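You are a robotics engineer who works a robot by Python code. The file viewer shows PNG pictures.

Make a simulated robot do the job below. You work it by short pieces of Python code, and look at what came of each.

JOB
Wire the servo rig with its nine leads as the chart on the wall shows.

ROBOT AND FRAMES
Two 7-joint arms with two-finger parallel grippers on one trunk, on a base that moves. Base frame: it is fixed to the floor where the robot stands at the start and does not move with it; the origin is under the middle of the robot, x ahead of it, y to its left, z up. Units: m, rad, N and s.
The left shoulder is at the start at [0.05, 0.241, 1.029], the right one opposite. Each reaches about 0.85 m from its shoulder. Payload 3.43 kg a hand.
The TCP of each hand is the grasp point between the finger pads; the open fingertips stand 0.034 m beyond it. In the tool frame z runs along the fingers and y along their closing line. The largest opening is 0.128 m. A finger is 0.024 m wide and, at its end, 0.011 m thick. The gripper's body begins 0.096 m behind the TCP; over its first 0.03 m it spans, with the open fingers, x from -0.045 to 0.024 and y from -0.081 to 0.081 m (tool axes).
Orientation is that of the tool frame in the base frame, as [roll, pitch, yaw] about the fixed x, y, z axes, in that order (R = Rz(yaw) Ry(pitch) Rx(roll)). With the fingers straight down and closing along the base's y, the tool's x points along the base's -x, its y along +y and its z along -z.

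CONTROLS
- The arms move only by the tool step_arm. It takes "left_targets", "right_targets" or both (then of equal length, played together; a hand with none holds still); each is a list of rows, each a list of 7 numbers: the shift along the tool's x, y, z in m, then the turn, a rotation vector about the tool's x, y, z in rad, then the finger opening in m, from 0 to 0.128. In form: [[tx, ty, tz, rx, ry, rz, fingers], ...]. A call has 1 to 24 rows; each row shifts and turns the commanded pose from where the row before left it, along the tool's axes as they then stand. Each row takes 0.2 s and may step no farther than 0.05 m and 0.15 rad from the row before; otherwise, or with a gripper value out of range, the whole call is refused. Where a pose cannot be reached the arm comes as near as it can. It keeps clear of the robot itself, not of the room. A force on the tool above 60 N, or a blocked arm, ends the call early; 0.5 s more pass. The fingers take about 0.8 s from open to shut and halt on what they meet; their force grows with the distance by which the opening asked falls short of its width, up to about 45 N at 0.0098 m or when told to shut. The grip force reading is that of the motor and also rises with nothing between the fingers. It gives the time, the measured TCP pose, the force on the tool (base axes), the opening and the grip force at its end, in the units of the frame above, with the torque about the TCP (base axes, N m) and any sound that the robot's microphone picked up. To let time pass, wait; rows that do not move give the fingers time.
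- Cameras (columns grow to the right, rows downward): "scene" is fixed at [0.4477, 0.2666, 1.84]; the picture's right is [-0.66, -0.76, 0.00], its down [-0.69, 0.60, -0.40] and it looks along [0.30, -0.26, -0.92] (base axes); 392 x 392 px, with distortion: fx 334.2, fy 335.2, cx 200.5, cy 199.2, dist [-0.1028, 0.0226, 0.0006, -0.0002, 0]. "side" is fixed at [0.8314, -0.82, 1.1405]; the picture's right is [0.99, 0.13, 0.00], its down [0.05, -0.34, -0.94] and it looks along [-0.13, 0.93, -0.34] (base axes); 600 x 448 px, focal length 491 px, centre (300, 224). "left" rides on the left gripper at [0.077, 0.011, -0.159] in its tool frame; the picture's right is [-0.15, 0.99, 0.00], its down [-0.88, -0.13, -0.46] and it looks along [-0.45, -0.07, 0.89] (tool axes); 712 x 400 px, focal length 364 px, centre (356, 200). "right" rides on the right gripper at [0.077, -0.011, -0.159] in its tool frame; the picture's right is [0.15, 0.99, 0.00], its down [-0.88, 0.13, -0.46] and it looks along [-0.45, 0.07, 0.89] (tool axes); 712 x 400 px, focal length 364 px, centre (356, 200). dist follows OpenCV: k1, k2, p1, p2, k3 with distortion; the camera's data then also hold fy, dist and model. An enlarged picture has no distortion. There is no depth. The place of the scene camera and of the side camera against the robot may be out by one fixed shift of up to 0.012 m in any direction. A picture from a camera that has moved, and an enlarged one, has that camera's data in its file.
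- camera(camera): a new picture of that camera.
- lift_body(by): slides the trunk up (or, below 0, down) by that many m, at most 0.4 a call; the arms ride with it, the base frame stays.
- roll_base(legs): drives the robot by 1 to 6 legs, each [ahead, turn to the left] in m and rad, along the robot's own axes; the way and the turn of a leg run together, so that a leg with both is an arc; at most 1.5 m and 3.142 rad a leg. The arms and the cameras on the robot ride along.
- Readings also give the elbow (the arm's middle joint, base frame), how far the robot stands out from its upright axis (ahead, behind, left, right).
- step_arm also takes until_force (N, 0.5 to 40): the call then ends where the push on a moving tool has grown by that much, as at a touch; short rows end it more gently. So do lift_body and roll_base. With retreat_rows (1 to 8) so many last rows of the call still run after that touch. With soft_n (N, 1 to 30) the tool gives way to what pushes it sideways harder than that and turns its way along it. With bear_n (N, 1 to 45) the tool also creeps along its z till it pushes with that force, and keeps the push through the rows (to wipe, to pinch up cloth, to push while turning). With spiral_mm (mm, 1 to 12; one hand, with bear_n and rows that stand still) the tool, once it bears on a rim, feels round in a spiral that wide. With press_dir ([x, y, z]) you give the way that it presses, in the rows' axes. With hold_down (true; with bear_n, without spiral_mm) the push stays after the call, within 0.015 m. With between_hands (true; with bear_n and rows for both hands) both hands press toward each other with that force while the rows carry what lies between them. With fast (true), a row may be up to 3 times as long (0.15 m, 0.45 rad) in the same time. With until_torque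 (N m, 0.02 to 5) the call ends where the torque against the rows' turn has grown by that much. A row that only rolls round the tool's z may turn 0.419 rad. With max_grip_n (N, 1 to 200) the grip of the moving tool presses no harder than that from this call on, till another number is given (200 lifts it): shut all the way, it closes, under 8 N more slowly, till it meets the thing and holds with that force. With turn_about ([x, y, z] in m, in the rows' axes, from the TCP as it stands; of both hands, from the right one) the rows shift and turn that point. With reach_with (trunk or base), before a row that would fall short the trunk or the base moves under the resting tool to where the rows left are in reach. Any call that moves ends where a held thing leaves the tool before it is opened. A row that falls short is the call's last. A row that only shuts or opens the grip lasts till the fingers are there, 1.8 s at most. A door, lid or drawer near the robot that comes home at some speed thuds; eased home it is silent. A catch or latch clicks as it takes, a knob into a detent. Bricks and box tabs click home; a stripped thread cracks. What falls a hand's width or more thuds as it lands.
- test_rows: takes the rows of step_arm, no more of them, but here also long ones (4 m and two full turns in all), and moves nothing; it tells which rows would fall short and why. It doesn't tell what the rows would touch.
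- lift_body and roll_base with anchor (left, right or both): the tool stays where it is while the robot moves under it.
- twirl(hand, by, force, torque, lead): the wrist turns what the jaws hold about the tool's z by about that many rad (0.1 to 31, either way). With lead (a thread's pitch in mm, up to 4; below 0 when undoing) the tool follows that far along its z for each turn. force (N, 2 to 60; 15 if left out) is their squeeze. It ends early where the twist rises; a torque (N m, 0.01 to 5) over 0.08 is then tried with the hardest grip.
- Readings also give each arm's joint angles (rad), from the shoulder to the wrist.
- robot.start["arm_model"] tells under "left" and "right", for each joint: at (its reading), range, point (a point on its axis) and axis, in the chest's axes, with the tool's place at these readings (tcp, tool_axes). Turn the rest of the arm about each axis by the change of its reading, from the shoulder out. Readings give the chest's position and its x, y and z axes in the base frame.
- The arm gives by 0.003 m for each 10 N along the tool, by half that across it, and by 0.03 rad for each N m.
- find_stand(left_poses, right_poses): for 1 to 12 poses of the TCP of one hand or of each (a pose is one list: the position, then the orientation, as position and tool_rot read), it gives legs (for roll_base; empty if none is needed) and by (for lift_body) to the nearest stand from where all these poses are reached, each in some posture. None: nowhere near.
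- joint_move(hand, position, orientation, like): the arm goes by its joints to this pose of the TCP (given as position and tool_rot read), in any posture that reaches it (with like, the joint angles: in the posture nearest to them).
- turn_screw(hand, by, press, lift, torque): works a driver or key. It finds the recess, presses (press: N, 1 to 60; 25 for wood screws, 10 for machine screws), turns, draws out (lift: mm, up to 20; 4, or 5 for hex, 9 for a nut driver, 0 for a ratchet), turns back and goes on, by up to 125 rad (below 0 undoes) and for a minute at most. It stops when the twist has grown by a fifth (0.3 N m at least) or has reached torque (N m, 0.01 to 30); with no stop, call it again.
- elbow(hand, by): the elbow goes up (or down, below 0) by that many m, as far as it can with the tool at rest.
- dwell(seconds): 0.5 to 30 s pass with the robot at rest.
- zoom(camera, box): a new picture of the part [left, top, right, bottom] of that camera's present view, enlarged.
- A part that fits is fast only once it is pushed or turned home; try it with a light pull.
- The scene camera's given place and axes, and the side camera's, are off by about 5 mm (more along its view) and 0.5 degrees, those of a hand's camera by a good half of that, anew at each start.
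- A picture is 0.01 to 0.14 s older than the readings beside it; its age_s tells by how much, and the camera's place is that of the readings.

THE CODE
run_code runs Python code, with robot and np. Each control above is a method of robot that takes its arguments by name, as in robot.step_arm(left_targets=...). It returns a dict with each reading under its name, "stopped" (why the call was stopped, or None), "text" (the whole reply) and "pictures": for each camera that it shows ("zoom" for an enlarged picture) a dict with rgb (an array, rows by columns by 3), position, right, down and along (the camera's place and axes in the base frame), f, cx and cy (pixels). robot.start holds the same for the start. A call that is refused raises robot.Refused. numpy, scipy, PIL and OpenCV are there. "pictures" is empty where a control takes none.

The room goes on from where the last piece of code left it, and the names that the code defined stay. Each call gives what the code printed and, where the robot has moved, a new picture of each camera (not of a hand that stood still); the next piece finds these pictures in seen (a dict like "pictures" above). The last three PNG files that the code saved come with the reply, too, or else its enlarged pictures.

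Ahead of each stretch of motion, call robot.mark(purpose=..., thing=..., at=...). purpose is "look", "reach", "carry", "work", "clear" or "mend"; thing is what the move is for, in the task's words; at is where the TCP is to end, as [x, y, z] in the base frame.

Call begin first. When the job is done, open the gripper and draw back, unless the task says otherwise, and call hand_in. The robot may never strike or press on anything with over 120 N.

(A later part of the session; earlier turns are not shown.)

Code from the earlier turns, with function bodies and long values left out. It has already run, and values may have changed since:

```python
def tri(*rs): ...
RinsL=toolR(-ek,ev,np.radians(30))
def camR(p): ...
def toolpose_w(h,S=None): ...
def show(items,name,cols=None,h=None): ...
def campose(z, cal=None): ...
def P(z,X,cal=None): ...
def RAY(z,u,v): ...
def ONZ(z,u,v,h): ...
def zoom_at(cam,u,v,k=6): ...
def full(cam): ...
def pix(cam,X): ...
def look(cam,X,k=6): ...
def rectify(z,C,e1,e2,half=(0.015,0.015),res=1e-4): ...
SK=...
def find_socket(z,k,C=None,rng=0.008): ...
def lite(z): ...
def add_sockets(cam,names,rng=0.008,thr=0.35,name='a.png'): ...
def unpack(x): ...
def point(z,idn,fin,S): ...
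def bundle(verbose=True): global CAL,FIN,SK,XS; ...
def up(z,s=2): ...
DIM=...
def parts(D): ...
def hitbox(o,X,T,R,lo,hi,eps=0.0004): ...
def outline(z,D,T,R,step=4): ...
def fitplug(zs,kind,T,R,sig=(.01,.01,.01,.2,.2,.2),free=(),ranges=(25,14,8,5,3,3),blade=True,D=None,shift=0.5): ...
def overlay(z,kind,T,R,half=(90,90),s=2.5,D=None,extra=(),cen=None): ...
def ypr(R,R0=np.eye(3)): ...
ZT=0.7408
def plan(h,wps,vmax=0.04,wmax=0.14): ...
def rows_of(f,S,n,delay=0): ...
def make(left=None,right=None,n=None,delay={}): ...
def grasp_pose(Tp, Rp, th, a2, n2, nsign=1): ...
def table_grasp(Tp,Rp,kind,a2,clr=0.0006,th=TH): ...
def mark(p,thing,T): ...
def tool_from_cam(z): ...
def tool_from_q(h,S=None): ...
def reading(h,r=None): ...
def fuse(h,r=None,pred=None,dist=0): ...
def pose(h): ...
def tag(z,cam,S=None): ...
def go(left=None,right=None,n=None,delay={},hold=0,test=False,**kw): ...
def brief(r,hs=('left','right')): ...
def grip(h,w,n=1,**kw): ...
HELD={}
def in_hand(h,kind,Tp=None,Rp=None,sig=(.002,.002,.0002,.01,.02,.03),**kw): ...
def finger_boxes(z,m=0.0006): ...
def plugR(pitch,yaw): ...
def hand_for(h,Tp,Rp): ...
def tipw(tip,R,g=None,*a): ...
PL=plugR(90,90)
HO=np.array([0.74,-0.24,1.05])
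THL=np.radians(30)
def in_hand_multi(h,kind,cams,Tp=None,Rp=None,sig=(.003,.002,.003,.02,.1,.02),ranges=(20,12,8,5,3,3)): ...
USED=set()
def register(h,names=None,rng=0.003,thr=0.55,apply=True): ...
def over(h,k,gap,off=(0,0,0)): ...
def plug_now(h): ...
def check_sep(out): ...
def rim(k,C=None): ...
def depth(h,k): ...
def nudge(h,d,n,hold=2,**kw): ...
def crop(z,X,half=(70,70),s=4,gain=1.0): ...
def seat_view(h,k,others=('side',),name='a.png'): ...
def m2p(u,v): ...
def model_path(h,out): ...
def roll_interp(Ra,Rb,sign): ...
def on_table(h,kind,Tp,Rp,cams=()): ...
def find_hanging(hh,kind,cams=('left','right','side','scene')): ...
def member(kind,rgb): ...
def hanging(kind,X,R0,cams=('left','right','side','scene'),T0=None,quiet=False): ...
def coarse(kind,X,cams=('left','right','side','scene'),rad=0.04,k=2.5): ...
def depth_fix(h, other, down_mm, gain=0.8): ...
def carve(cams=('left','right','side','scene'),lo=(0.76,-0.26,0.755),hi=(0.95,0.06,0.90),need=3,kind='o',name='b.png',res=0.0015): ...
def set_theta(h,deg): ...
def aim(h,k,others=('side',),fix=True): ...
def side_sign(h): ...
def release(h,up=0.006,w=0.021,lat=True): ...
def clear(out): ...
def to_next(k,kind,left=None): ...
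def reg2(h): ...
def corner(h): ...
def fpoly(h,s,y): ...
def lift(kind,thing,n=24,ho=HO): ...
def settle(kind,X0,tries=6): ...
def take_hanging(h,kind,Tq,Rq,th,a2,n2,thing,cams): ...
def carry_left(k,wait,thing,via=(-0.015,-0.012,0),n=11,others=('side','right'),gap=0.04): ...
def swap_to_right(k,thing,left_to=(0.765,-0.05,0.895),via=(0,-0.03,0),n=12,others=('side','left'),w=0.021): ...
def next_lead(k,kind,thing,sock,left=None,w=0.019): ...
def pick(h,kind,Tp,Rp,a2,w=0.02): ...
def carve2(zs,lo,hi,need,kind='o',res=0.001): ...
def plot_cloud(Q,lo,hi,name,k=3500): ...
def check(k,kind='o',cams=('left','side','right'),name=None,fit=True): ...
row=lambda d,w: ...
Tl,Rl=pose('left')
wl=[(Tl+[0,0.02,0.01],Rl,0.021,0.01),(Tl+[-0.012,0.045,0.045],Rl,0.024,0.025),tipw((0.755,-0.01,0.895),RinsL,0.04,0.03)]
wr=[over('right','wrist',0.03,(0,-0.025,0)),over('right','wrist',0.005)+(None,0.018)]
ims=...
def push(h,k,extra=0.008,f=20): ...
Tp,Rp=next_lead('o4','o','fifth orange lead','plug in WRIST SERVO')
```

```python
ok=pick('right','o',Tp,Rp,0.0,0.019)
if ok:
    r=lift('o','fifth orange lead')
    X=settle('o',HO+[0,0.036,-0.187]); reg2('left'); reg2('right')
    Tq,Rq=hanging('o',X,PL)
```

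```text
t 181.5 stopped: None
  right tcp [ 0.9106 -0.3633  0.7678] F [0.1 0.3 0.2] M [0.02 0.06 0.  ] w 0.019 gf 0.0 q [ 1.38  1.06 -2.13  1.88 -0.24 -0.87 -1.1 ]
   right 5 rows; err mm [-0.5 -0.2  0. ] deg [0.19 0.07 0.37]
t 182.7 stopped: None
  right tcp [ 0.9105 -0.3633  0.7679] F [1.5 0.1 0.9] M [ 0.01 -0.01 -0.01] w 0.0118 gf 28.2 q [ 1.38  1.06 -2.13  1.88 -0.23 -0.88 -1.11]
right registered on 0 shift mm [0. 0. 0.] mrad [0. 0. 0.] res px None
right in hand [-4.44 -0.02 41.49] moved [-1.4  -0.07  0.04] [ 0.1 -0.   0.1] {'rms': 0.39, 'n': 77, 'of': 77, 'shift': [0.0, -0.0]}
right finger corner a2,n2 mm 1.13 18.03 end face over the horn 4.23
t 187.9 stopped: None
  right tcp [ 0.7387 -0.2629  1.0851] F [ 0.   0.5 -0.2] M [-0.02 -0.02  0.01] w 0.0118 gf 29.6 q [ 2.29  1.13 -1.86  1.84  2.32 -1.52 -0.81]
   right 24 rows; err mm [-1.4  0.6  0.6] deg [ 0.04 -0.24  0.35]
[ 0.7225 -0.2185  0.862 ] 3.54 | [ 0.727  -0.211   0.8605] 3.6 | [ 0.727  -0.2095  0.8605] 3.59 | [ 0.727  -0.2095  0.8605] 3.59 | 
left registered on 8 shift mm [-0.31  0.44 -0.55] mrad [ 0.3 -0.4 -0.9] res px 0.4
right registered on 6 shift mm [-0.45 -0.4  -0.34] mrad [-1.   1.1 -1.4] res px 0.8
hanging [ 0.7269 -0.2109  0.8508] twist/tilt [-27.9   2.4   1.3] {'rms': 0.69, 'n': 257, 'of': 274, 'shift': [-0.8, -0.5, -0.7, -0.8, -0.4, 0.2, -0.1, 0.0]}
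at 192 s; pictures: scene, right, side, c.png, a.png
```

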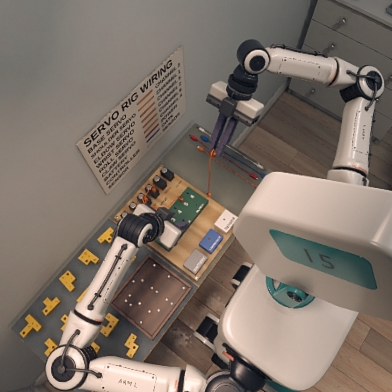

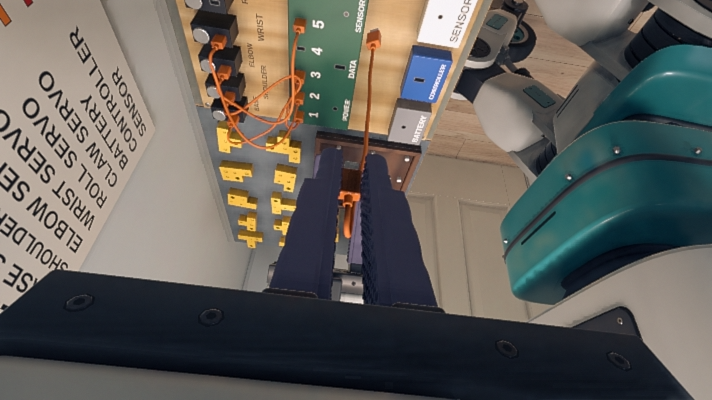

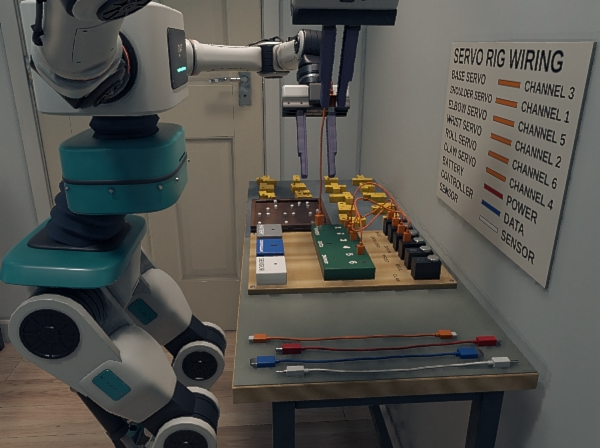

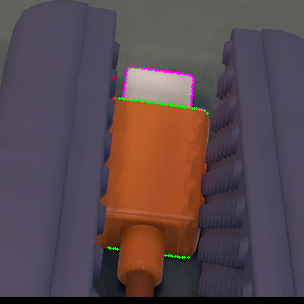

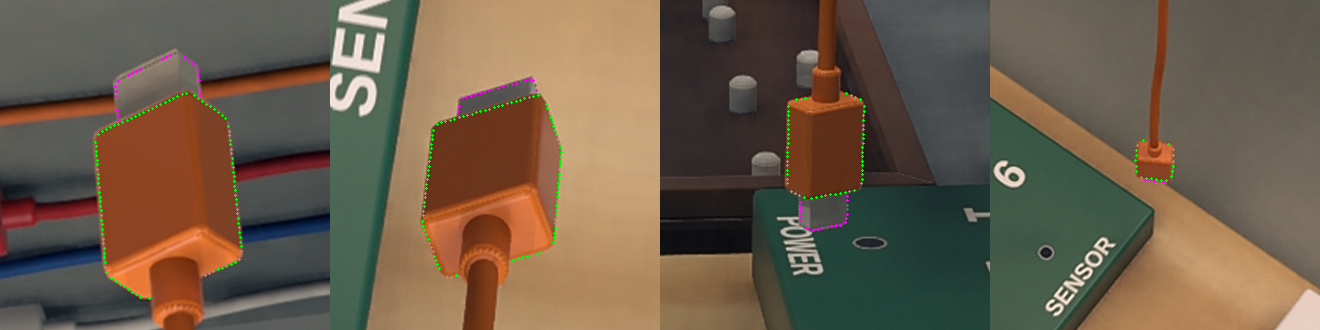

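```python
C=np.array([0.84,-0.14,0.83])
zs=[look('right',C,2.5),look('side',C,5),look('scene',C,4),look('left',C,2)]
lo,hi=(0.775,-0.24,0.79),(0.935,0.0,0.90)
Q=carve2(zs,lo,hi,3); plot_cloud(Q,lo,hi,'b.png')
for zz in np.arange(0.81,0.875,0.01):
    q=Q[(abs(Q[:,2]-zz)<0.002)&(Q[:,0]<0.83)&(Q[:,0]>0.795)&(Q[:,1]<-0.118)&(Q[:,1]>-0.18)]
    if len(q): print(round(zz,3),np.median(q,0),len(q))
Tq,Rq=take_hanging('left','o',Tq,Rq,THL,-0.003,0.007,'free plug of the fifth orange lead',['left','right','side'])
```

```text
0.81 [ 0.809 -0.166  0.81 ] 76
0.82 [ 0.81  -0.133  0.82 ] 618
0.83 [ 0.81  -0.136  0.83 ] 712
0.84 [ 0.808 -0.137  0.84 ] 565
0.85 [ 0.804 -0.136  0.85 ] 510
0.86 [ 0.801 -0.133  0.86 ] 339
0.87 [ 0.798 -0.135  0.87 ] 197
t 194.7 stopped: None
  left tcp [ 0.7218 -0.1981  0.8887] F [ 0.3  0.3 -0.7] M [ 0.01 -0.03  0.  ] w 0.0231 gf 0.1 q [ 1.5   0.09 -1.57  1.83  1.18 -1.13  0.73]
   left 9 rows; err mm [ 1.3 -1.5 -0.1] deg [ 0.33  0.36 -0.32]
left registered on 5 shift mm [-0.15 -0.86  0.03] mrad [-0.3 -0.2 -0.4] res px 0.4
before closing, plug off by [ 0.1 -0.9  0.7] [ 1.  -0.6 -0.4] {'rms': 0.59, 'n': 293, 'of': 316, 'shift': [-0.9, -0.5, -1.2, 0.5, -0.1, 0.0]}
t 195.8 stopped: None
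  left tcp [ 0.7219 -0.1988  0.8887] F [-0.1  0.4  0.3] M [-0.02  0.01  0.02] w 0.0117 gf 36.2 q [ 1.5   0.09 -1.57  1.83  1.18 -1.13  0.73]
left in hand [ 9.72  0.07 38.81] theta 30.3 moved [ 0.1  -0.07  0.21] [-0.  -0.1  0.4] {'rms': 0.45, 'n': 139, 'of': 141, 'shift': [-0.3, -0.1, -0.8, -0.3, -0.5, -0.2]} {'rms': 0.37, 'n': 79, 'of': 82, 'shift': [-0.0, -0.0]}
left finger corner a2,n2 mm -3.0 4.4 end face over the horn 0.89
at 196 s; pictures: scene, left, side, b.png, a.png
```

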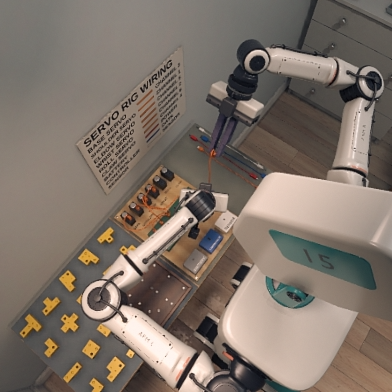

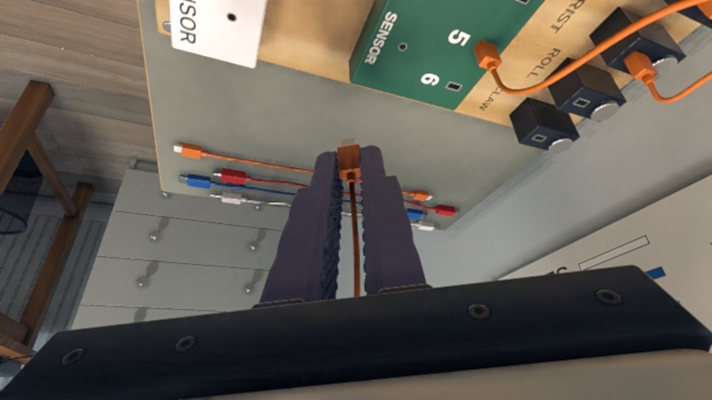

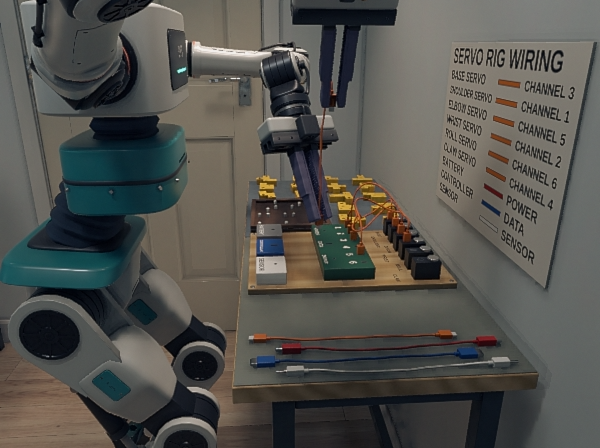

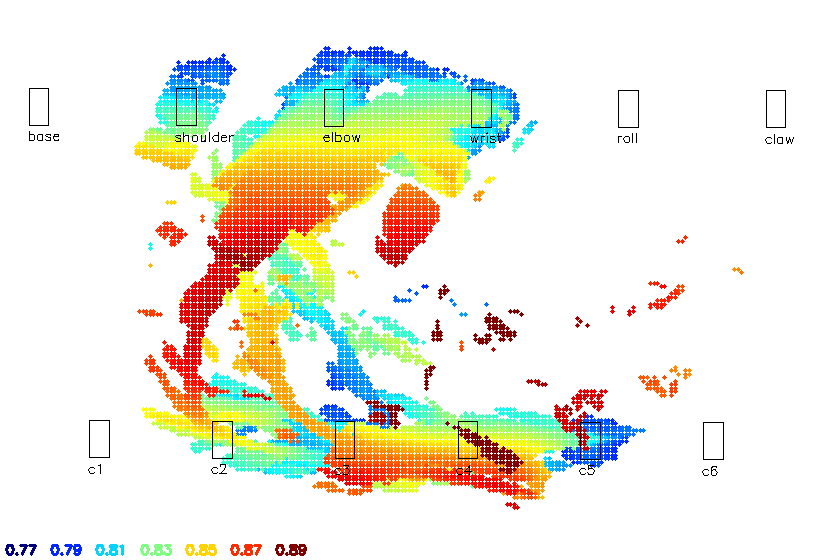

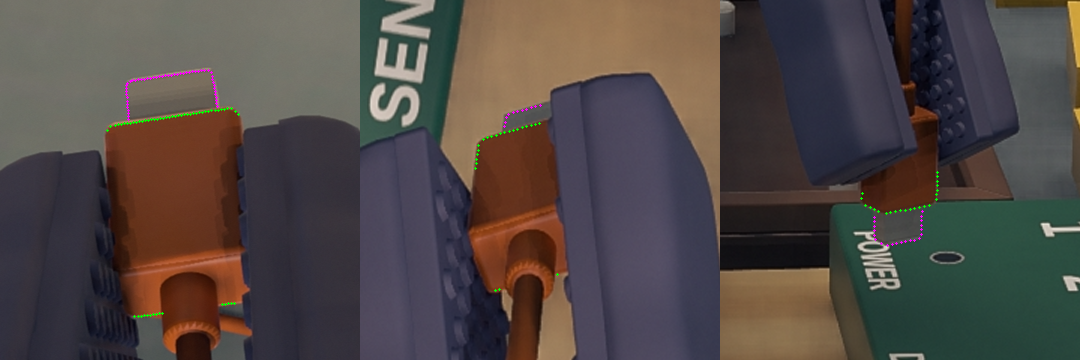

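```python
r=carry_left('c6',[0.895,-0.255,0.86],'fifth orange lead to CHANNEL 6',via=(-0.012,-0.012,0),gap=0.03)
```

```text
plug distance [0.202 0.194 0.179 0.166 0.153 0.141 0.131 0.123 0.117 0.116 0.119 0.123] 
v gap [0.031 0.033 0.036 0.04  0.042 0.044 0.044 0.043 0.044 0.046 0.05  0.051]
t 198.5 stopped: None
  left tcp [ 0.8082 -0.1921  0.8264] F [-0.2 -0.3  0.7] M [-0.   -0.01  0.  ] w 0.0117 gf 35.3 q [ 1.37  0.07 -1.56  1.33  1.54 -1.01 -0.36]
  right tcp [ 0.8943 -0.2795  0.893 ] F [-0.3  0.1 -0.9] M [-0.02  0.01  0.03] w 0.0118 gf 28.6 q [ 1.8   0.82 -1.99  1.29  2.26 -1.21 -1.28]
   left 11 rows; err mm [-0.7  0.8 -0.8] deg [-0.16 -0.18  0.1 ]
   right 11 rows; err mm [-0.9 -1.3 -1.8] deg [-0.23 -0.17 -0.23]
left registered on 4 shift mm [0.33 0.76 0.02] mrad [ 0.1 -0.3  0. ] res px 0.3
plug moved in hand [ 0.06 -0.2   0.11] [-0. -0.  0.] {'rms': 0.77, 'n': 55, 'of': 84, 'shift': [0.0, -0.0]} | socket seen off [ 0.  -0.1  0. ] 0.29
  side differs (right,down) mm [-0.05  0.03] along own ray 0.03 n 29 of 31 rms 0.47 socket 0.66
  right differs (right,down) mm [ 0.27 -0.29] along own ray 0.34 n 57 of 57 rms 0.77 socket 0.52
depth fixed by 0.16
tip - socket mm [0.25 1.12 4.38] plug turn [-0.1  0.1 -0.2]
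at 198 s; pictures: scene, right, left, side, a.png
```

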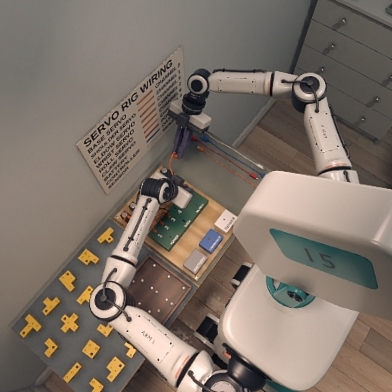

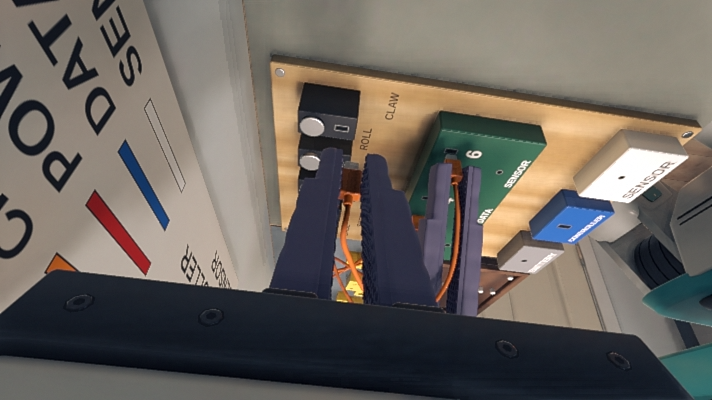

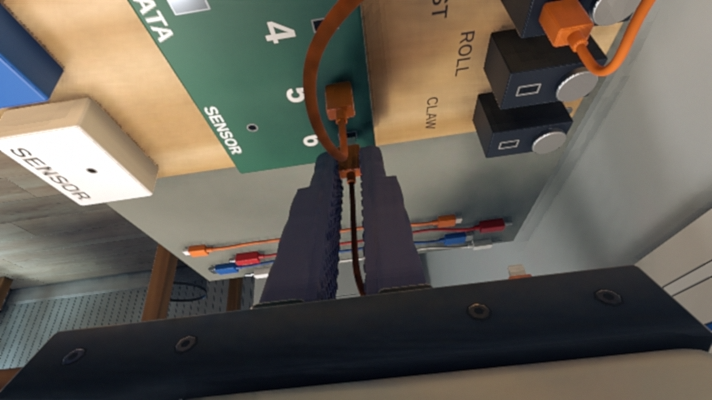

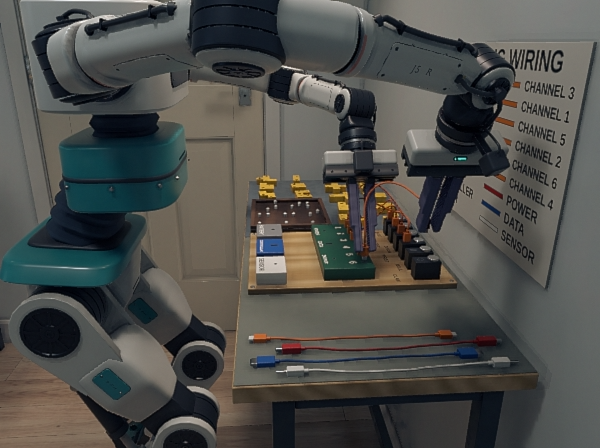

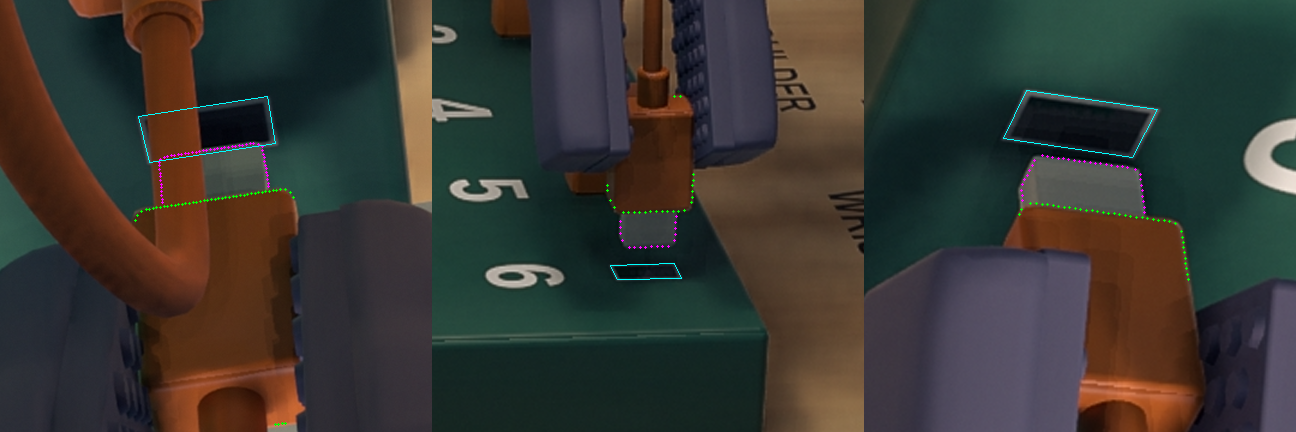

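```python
mark('work','plug into CHANNEL 6',over('left','c6',-0.007)[0])
r=push('left','c6'); seat_view('left','c6',('side','right'))
```

```text
t 200.8 stopped: None
  left tcp [ 0.8083 -0.1922  0.8148] F [ 2.3 -0.6 11.3] M [-0.09  0.04  0.01] w 0.0117 gf 36.1 q [ 1.34  0.06 -1.56  1.32  1.53 -1.   -0.37]
   ['heard: snap']
   left 11 rows; err mm [ 0.8 -0.8  7.7] deg [-0.36 -0.14  0.19]
left registered on 5 shift mm [-0.07 -0.    0.33] mrad [-0.  -0.1 -0.1] res px 0.3
front face - socket mm [-0.09  0.18  0.12]
  left body front - socket mm [-0.13 -0.03  0.15] 26 0.42
  side body front - socket mm [-0.08  0.    0.22] 17 0.45
  right body front - socket mm [-0.41 -0.03 -0.07] 33 0.81
at 201 s; pictures: scene, left, side, a.png
```

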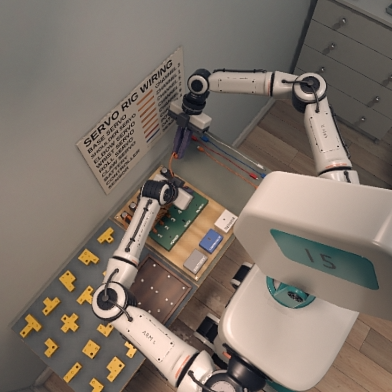

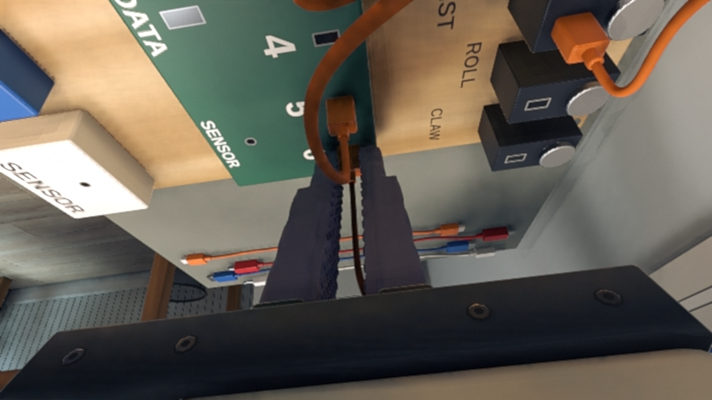

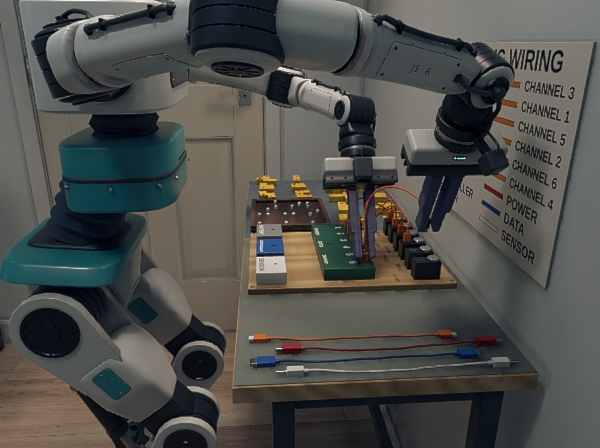

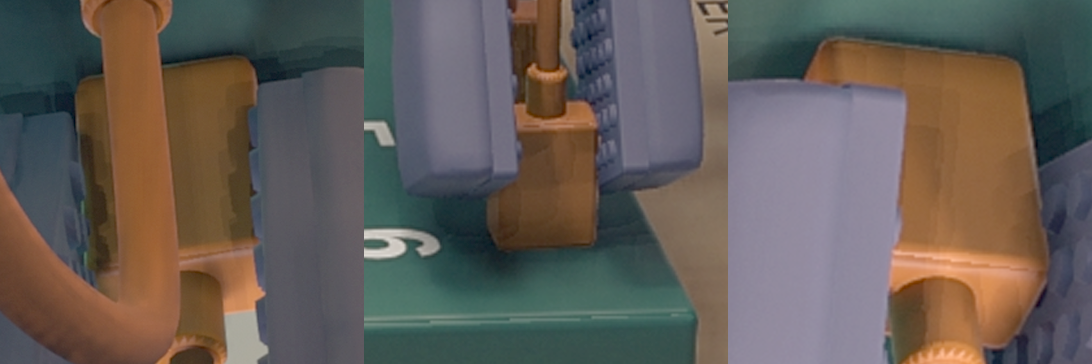

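```python
def swap_to_right(k,thing,left_to=(0.75,-0.09,0.90),via=(0,-0.03,0),n=12,others=('side','left'),w=0.021,mid=(-0.004,0.04,0.095)):
    Tl,Rl=pose('left'); mark('clear',thing,Tl+mid)
    r=release('left',w=w); Tl,Rl=pose('left')
    wl=[(Tl+[0,0.014,0.022],Rl,w+0.001,0.012),(Tl+mid,Rl,w+0.003,0.03),tipw(left_to,RinsL,0.04,0.03)]
    wr=[over('right',k,0.03,via),over('right',k,0.005)+(None,0.018)]
    mark('carry',thing,wr[-1][0])
    r=go(left=wl,right=wr,n=n,delay={'right':4}); aim('right',k,others); return r
r=swap_to_right('roll','fifth orange lead to ROLL SERVO')
```

```text
t 201.8 stopped: None
  left tcp [ 0.8084 -0.1929  0.8131] F [0.9 0.6 0.5] M [-0.01 -0.03  0.01] w 0.0209 gf 0.0 q [ 1.34  0.06 -1.56  1.31  1.54 -1.01 -0.38]
t 204.6 stopped: None
  left tcp [ 0.7495 -0.0723  0.9287] F [ 0.3  0.3 -0.2] M [-0.02  0.04 -0.02] w 0.0398 gf 0.0 q [ 1.51  0.49 -1.43  1.88  1.66 -1.18 -0.21]
  right tcp [ 0.9042 -0.2028  0.8342] F [-1.  -0.7 -0.9] M [ 0.    0.01 -0.01] w 0.0118 gf 28.9 q [ 1.67  0.66 -1.97  1.26  2.24 -1.05 -1.2 ]
   left 12 rows; err mm [-0.6  0.8 -0.9] deg [-0.22 -0.19 -0.1 ]
   right 12 rows; err mm [0.4 0.3 1.8] deg [ 0.14  0.19 -0.16]
right registered on 6 shift mm [ 0.94 -0.24 -0.1 ] mrad [-0.6 -0.   0.5] res px 0.6
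plug moved in hand [0.22 0.02 0.06] [ 0. -0.  0.] {'rms': 1.02, 'n': 77, 'of': 77, 'shift': [0.0, -0.0]} | socket seen off [0.  0.1 0. ] 0.72
  side differs (right,down) mm [-0.6   0.25] along own ray 1.4 n 20 of 20 rms 0.48 socket 0.74
left registered on 5 shift mm [-0.48  0.41  0.03] mrad [ 0.1  0.1 -0.7] res px 0.4
  left differs (right,down) mm [-0.09 -1.6 ] along own ray 1.6 n 94 of 100 rms 0.87 socket 0.13
depth fixed by 1.27
tip - socket mm [1.1  0.97 5.05] plug turn [ 0.1  0.1 -0.2]
at 205 s; pictures: scene, right, left, side, a.png
```

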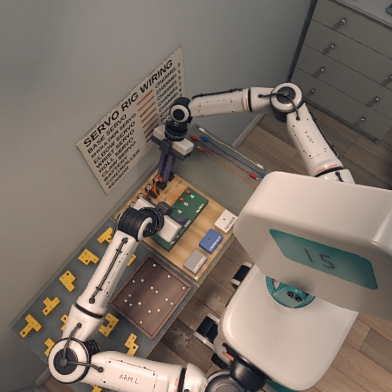

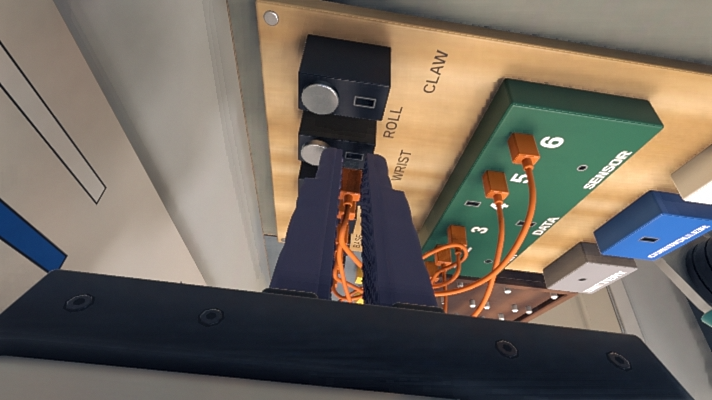

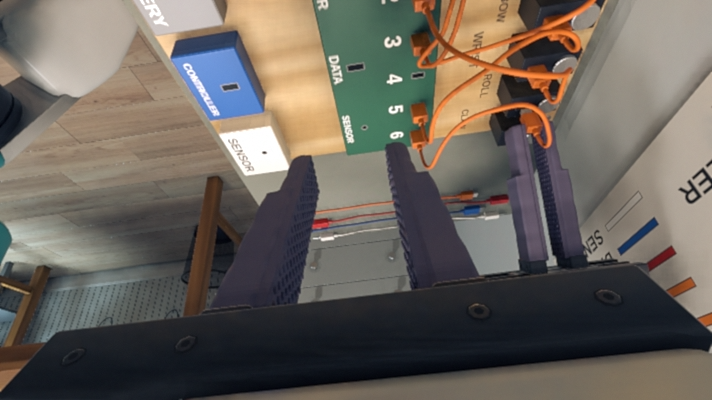

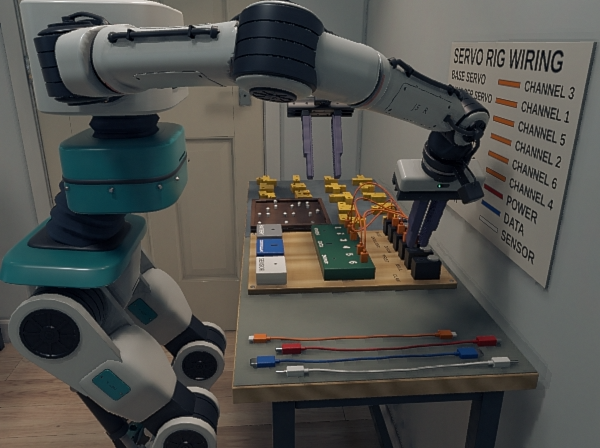

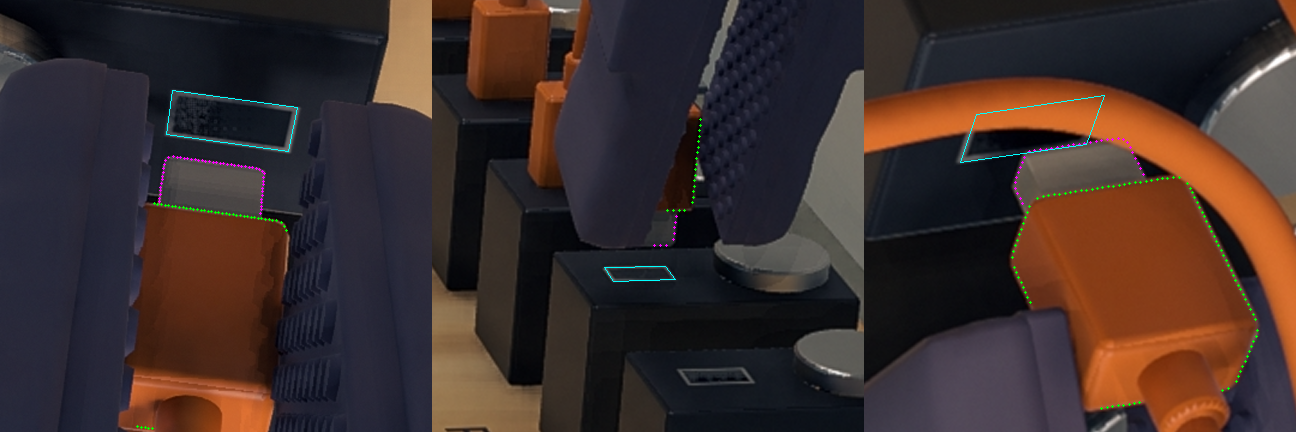

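```python
depth_fix('right','left',-0.25,1.0)
mark('work','plug into ROLL SERVO',over('right','roll',-0.007)[0])
r=push('right','roll'); seat_view('right','roll',('side','left'))
```

```text
depth fix mm [-0.01  0.2  -0.16]
t 207.1 stopped: None
  right tcp [ 0.9039 -0.2039  0.8219] F [-0.5 -1.1 12.2] M [0.29 0.02 0.06] w 0.0118 gf 29.0 q [ 1.63  0.66 -1.96  1.25  2.23 -1.03 -1.23]
   ['heard: snap']
   right 12 rows; err mm [0.8 1.4 7.7] deg [ 0.6  -0.44  0.34]
right registered on 4 shift mm [ 0.04 -0.42 -0.47] mrad [-0.3 -0.1  0.1] res px 0.4
front face - socket mm [ 0.05  0.19 -0.54]
  right body front - socket mm [-0.14 -0.03 -0.11] 40 1.37
  side body front - socket mm [ 0.12 -0.    0.03] 7 0.16
  left body front - socket mm [0.12 0.05 0.12] 66 0.72
at 207 s; pictures: scene, right, side, a.png
```

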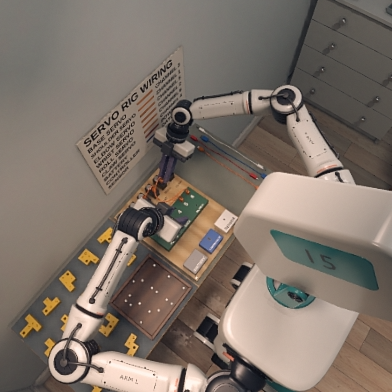

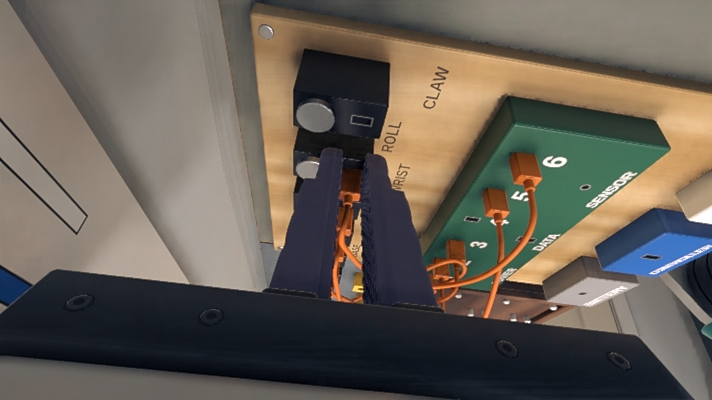

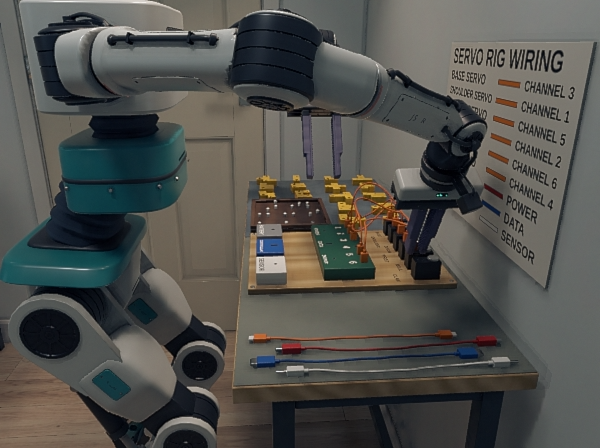

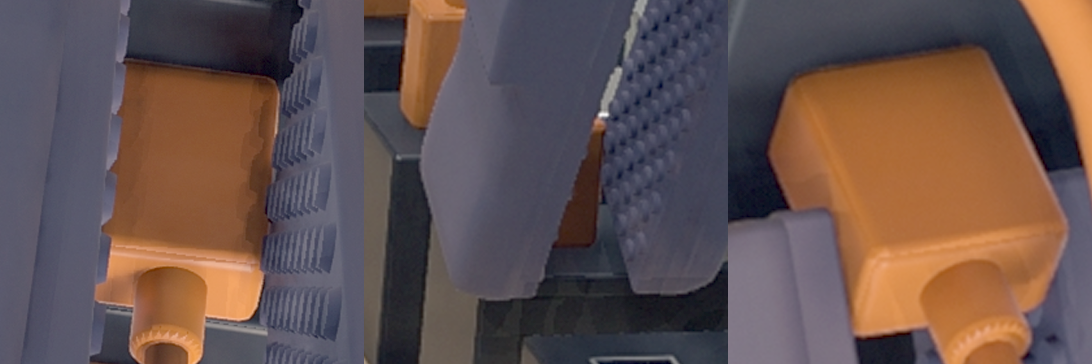

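```python
Tp,Rp=next_lead('o5','o','last orange lead','plug in ROLL SERVO')
fr=full('right'); print('red cable',[ONZ(fr,*p,ZT+0.003).round(4) for p in [(0,0)]][:0])
```

```text
t 208.3 stopped: None
  right tcp [ 0.9025 -0.2033  0.8209] F [-1.5 -0.9  1.9] M [-0.02  0.04 -0.04] w 0.0186 gf 0.1 q [ 1.65  0.65 -1.99  1.26  2.24 -1.02 -1.22]
left 20 rows: body max u 0.821 wrist max u 0.749 body min z 0.997 tip z [0.899 0.899 0.899 0.9   0.9   0.9   0.9   0.9   0.9   0.9   0.9  ]
right 20 rows: body max u 0.975 wrist max u 0.904 body min z 0.789 tip z [0.791 0.801 0.841 0.862 0.866 0.868 0.87  0.857 0.831 0.8   0.768]
t 212.8 stopped: None
  left tcp [ 0.7398 -0.0627  0.9298] F [ 0.5 -0.8 -0.9] M [0.03 0.   0.  ] w 0.0398 gf 0.0 q [ 1.52  0.53 -1.44  1.93  1.67 -1.17 -0.19]
  right tcp [ 0.8529 -0.3915  0.7824] F [ 0.2 -0.5  0. ] M [-0.01 -0.01  0.01] w 0.0217 gf 0.0 q [ 1.32  1.28 -2.11  2.06 -0.36 -0.84 -1.14]
   left 20 rows; err mm [-0.6  0.9  1.3] deg [-0.08 -0.1  -0.16]
   right 20 rows; err mm [-1.1 -1.2 -1.6] deg [ 0.18 -0.12  0.05]
right registered on 1 shift mm [ 0.3  -0.59 -0.29] mrad [-0.2  0.1 -0.3] res px 0.2
on table [ 0.8992 -0.3917  0.7446] moved [ 1.75 -0.04  0.15] [ 0.2 -0.   0.2] {'rms': 0.92, 'n': 206, 'of': 206, 'shift': [-0.4, -0.2, 1.3, 0.4]}
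red cable []
at 213 s; pictures: scene, right, left, side, b.png
```

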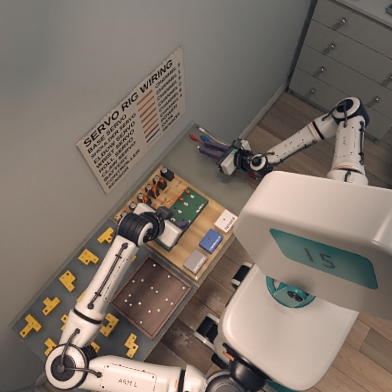

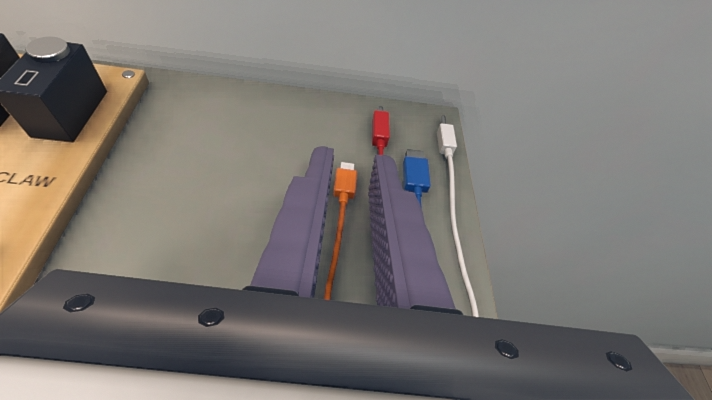

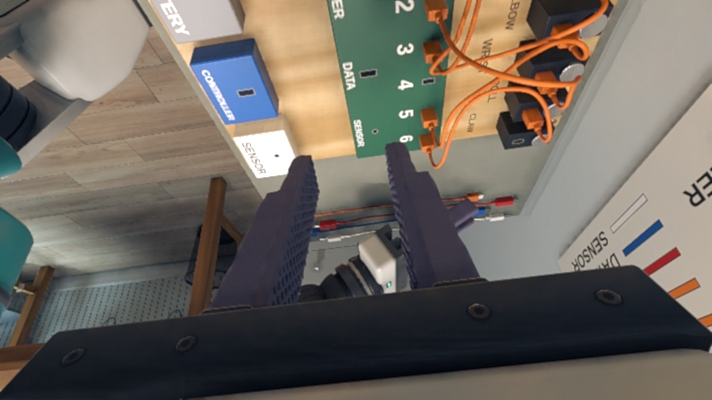

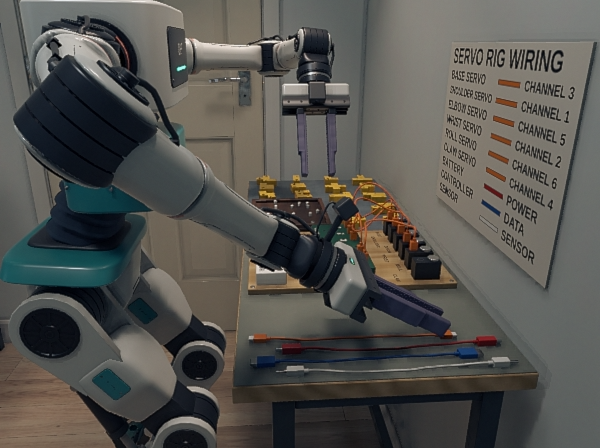

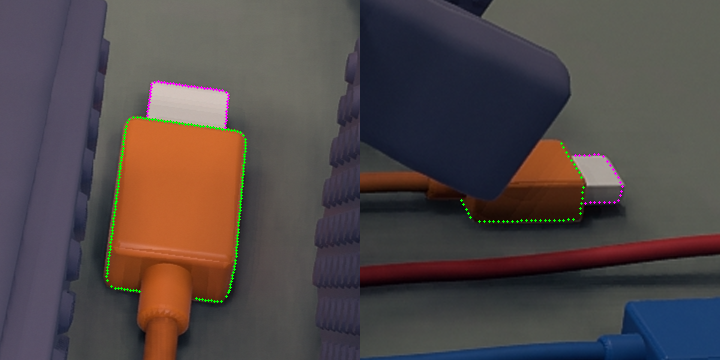

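```python
ok=pick('right','o',Tp+[0,0.0012,0],Rp,0.0003,0.018)
if ok:
    r=lift('o','last orange lead')
    X=settle('o',HO+[0,0.036,-0.187]); reg2('left'); reg2('right')
    Tq,Rq=hanging('o',X,PL)
    C=np.array([0.835,-0.13,0.83])
    zs=[look('right',C,3.2),look('side',C,6),look('left',C,2.6)]
    show([crop(zs[0],C,(200,190),1.15),crop(zs[1],C,(200,190),1.15),crop(zs[2],C,(200,190),1.15)],'b.png')
```

```text
t 214.1 stopped: None
  right tcp [ 0.8638 -0.3891  0.7678] F [ 0.6 -0.3  0.2] M [-0.   -0.02  0.02] w 0.0174 gf 0.1 q [ 1.29  1.23 -2.1   1.99 -0.38 -0.84 -1.1 ]
   right 3 rows; err mm [-0.1  0.9 -0.4] deg [ 0.24 -0.05 -0.16]
t 215.0 stopped: None
  right tcp [ 0.8638 -0.3889  0.7678] F [-0.4  0.4 -0.5] M [-0.01 -0.01  0.03] w 0.0119 gf 35.5 q [ 1.29  1.23 -2.1   1.99 -0.38 -0.84 -1.1 ]
right registered on 0 shift mm [0. 0. 0.] mrad [0. 0. 0.] res px None
right in hand [-4.13  0.15 41.73] moved [-0.41  0.24  0.04] [ 0.1 -0.  -0.1] {'rms': 0.83, 'n': 77, 'of': 78, 'shift': [0.0, -0.0]}
right finger corner a2,n2 mm 0.7 17.88 end face over the horn 4.51
t 220.3 stopped: None
  right tcp [ 0.7419 -0.2616  1.0845] F [ 0.3 -0.3  0.6] M [ 0.01 -0.01 -0.02] w 0.0119 gf 35.5 q [ 2.2   1.12 -1.75  1.82  2.3  -1.55 -0.79]
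   right 24 rows; err mm [ 1.9  1.7 -0.5] deg [-0.23  0.5   0.34]
[ 0.7255 -0.2185  0.8605] 3.6 | [ 0.73   -0.211   0.8605] 3.62 | [ 0.7315 -0.2095  0.859 ] 3.63 | [ 0.7315 -0.2095  0.859 ] 3.63 | 
left registered on 5 shift mm [-0.24 -0.    0.92] mrad [-0.5 -0.1 -0.3] res px 0.4
right registered on 6 shift mm [-0.23  0.02 -0.1 ] mrad [-0.1  0.1  0.7] res px 0.4
hanging [ 0.7309 -0.2102  0.851 ] twist/tilt [-21.4   2.4   1. ] {'rms': 0.68, 'n': 254, 'of': 273, 'shift': [0.1, -0.6, 0.2, -0.8, -0.2, 0.5, 0.2, -0.0]}
at 225 s; pictures: scene, right, side, c.png, a.png, b.png
```

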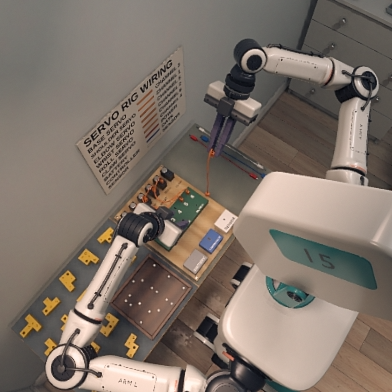

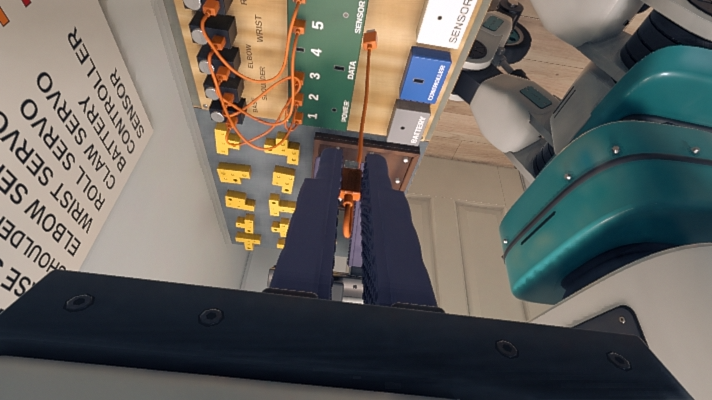

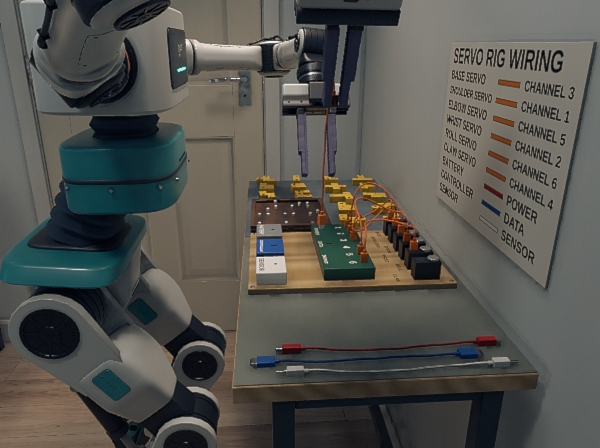

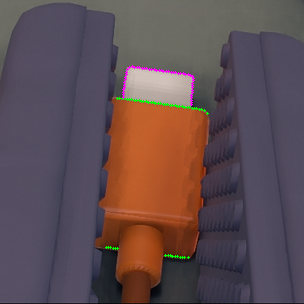

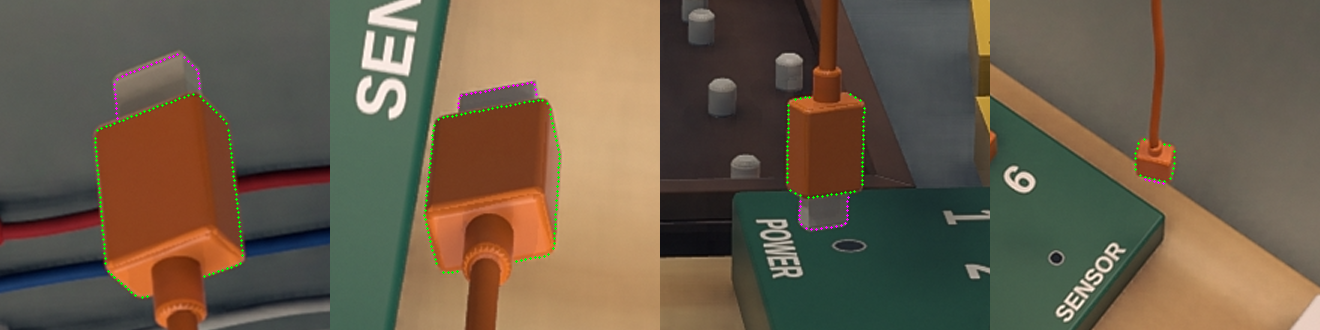

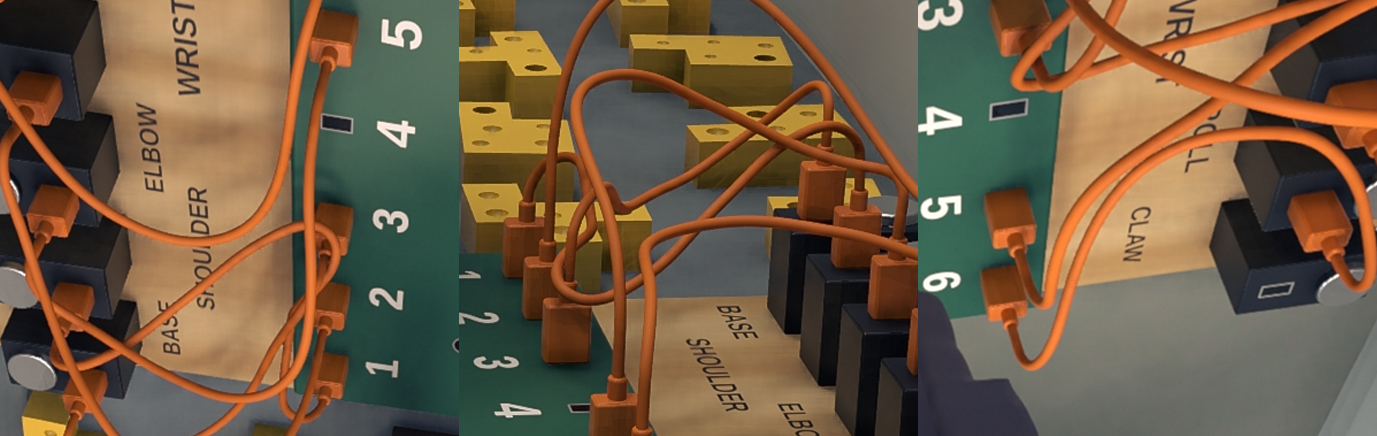

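```python
def uncrop(z,C,pts,panel,half=(200,190),s=1.15,w=459):
    p=np.array(pts,float); p[:,0]-=panel*w; return p/s-half+P(z,C)
def pdist(q,poly):
    a=poly[:-1];b=poly[1:];e=b-a; t=np.clip(((q[:,None]-a)*e).sum(-1)/(e*e).sum(-1),0,1); return np.linalg.norm(q[:,None]-(a+t[...,None]*e),axis=-1).min(1)
def trace(zs,polys):
    out=[]
    for uv in polys[0]:
        o,d=RAY(zs[0],*uv); t=np.arange(0.1,1.2,0.0005); Xs=o+d*t[:,None]; Xs=Xs[(Xs[:,2]>0.78)&(Xs[:,2]<0.9)]
        e=sum(pdist(P(z,Xs),p)**2 for z,p in zip(zs[1:],polys[1:])); i=e.argmin(); out.append(np.r_[(Xs[i]-SK['c4'])*1000,np.sqrt(e[i])])
    return np.array(out).round(1)
c3p=[[(329,65),(317,115),(309,170),(308,230),(306,290),(299,345),(281,383),(245,397),(200,390),(150,360),(100,322)],
[(617,375),(619,300),(608,230),(590,165),(578,115),(590,85),(620,74),(670,87),(730,115),(790,143),(850,160)],
[(1018,253),(1030,290),(1044,303),(1051,270),(1060,220),(1095,180),(1150,143),(1220,100),(1280,60),(1340,20)]]
c5p=[[(315,0),(298,60),(288,130),(275,190),(245,230),(200,241),(150,232),(90,195),(40,145)],
[(640,436),(648,370),(650,300),(648,258),(670,234),(730,222),(790,223),(860,237),(917,255)],
[(1009,322),(1018,352),(1032,364),(1058,335),(1076,270),(1098,205),(1140,160),(1200,135),(1270,135),(1330,160)]]
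for cp in(c3p,c5p): print(trace(zs,[uncrop(z,C,p,i) for i,(z,p) in enumerate(zip(zs,cp))]))
print('cable2 loop',(tri(RAY(zs[0],*uncrop(zs[0],C,[(335,250)],0)[0]),RAY(zs[1],*uncrop(zs[1],C,[(557,272)],1)[0]),RAY(zs[2],*uncrop(zs[2],C,[(1018,80)],2)[0]))[0]-SK['c4'])*1000)
```

```text
[[ -0.6 -35.2  23.9   2. ]
 [  0.  -30.5  43.6   0.7]
 [  1.  -17.8  52.9   3.1]
 [  0.3  -1.   59.5   0.5]
 [  0.4  19.1  63.4   2.7]
 [  1.4  34.6  72.3   2.5]
 [  6.6  47.1  77.9   2.2]
 [ 18.8  56.   77.7   0.8]
 [ 35.4  61.2  72.    2.5]
 [ 54.8  61.4  60.8   2.7]
 [ 72.   52.3  55.5  50.7]]
[[  0.8 -65.   42.3   0.4]
 [  4.6 -50.4  49.1   2.2]
 [  7.1 -30.4  53.3   1.4]
 [ 12.9  -3.4  45.4   3.9]
 [ 23.2  14.   44.8   1.1]
 [ 38.2  21.   44.8   1.7]
 [ 54.   19.5  46.    0.5]
 [ 71.8   8.6  46.    0.5]
 [ 86.8  -3.5  41.2  31.4]]
cable2 loop [-4.0013 31.5331 27.2214]
at 225 s; pictures: none, as the robot has not moved
```

```python
Tq,Rq=take_hanging('left','o',Tq,Rq,THL,-0.003,0.007,'free plug of the last orange lead',['left','right','side'])
```

```text
t 226.8 stopped: None
  left tcp [ 0.7269 -0.1952  0.8887] F [ 0.4  1.  -0.3] M [-0.04  0.01 -0.02] w 0.0286 gf 0.0 q [ 1.49  0.12 -1.57  1.82  1.22 -1.09  0.57]
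   left 7 rows; err mm [ 0.9  0.9 -0.3] deg [ 0.31 -0.26  0.13]
left registered on 3 shift mm [-0.05 -0.27 -0.2 ] mrad [-0.1 -0.  -0.5] res px 0.4
before closing, plug off by [ 0.2 -1.2  0.7] [ 1.1 -0.8 -0.3] {'rms': 0.52, 'n': 303, 'of': 318, 'shift': [-0.6, -0.4, -0.8, -0.8, 0.2, 0.8]}
t 227.9 stopped: None
  left tcp [ 0.7269 -0.1953  0.8885] F [ 0.1  0.6 -0.1] M [0.02 0.02 0.01] w 0.0117 gf 35.1 q [ 1.49  0.12 -1.57  1.82  1.22 -1.09  0.57]
left in hand [ 7.77 -0.04 39.68] theta 30.6 moved [0.06 0.04 0.1 ] [0.  0.  0.4] {'rms': 0.43, 'n': 146, 'of': 146, 'shift': [0.1, -0.1, 0.1, -0.4, -0.2, 0.3]} {'rms': 0.37, 'n': 78, 'of': 78, 'shift': [-0.0, -0.0]}
left finger corner a2,n2 mm -2.73 6.53 end face over the horn 1.87
at 228 s; pictures: scene, left, side, a.png
```

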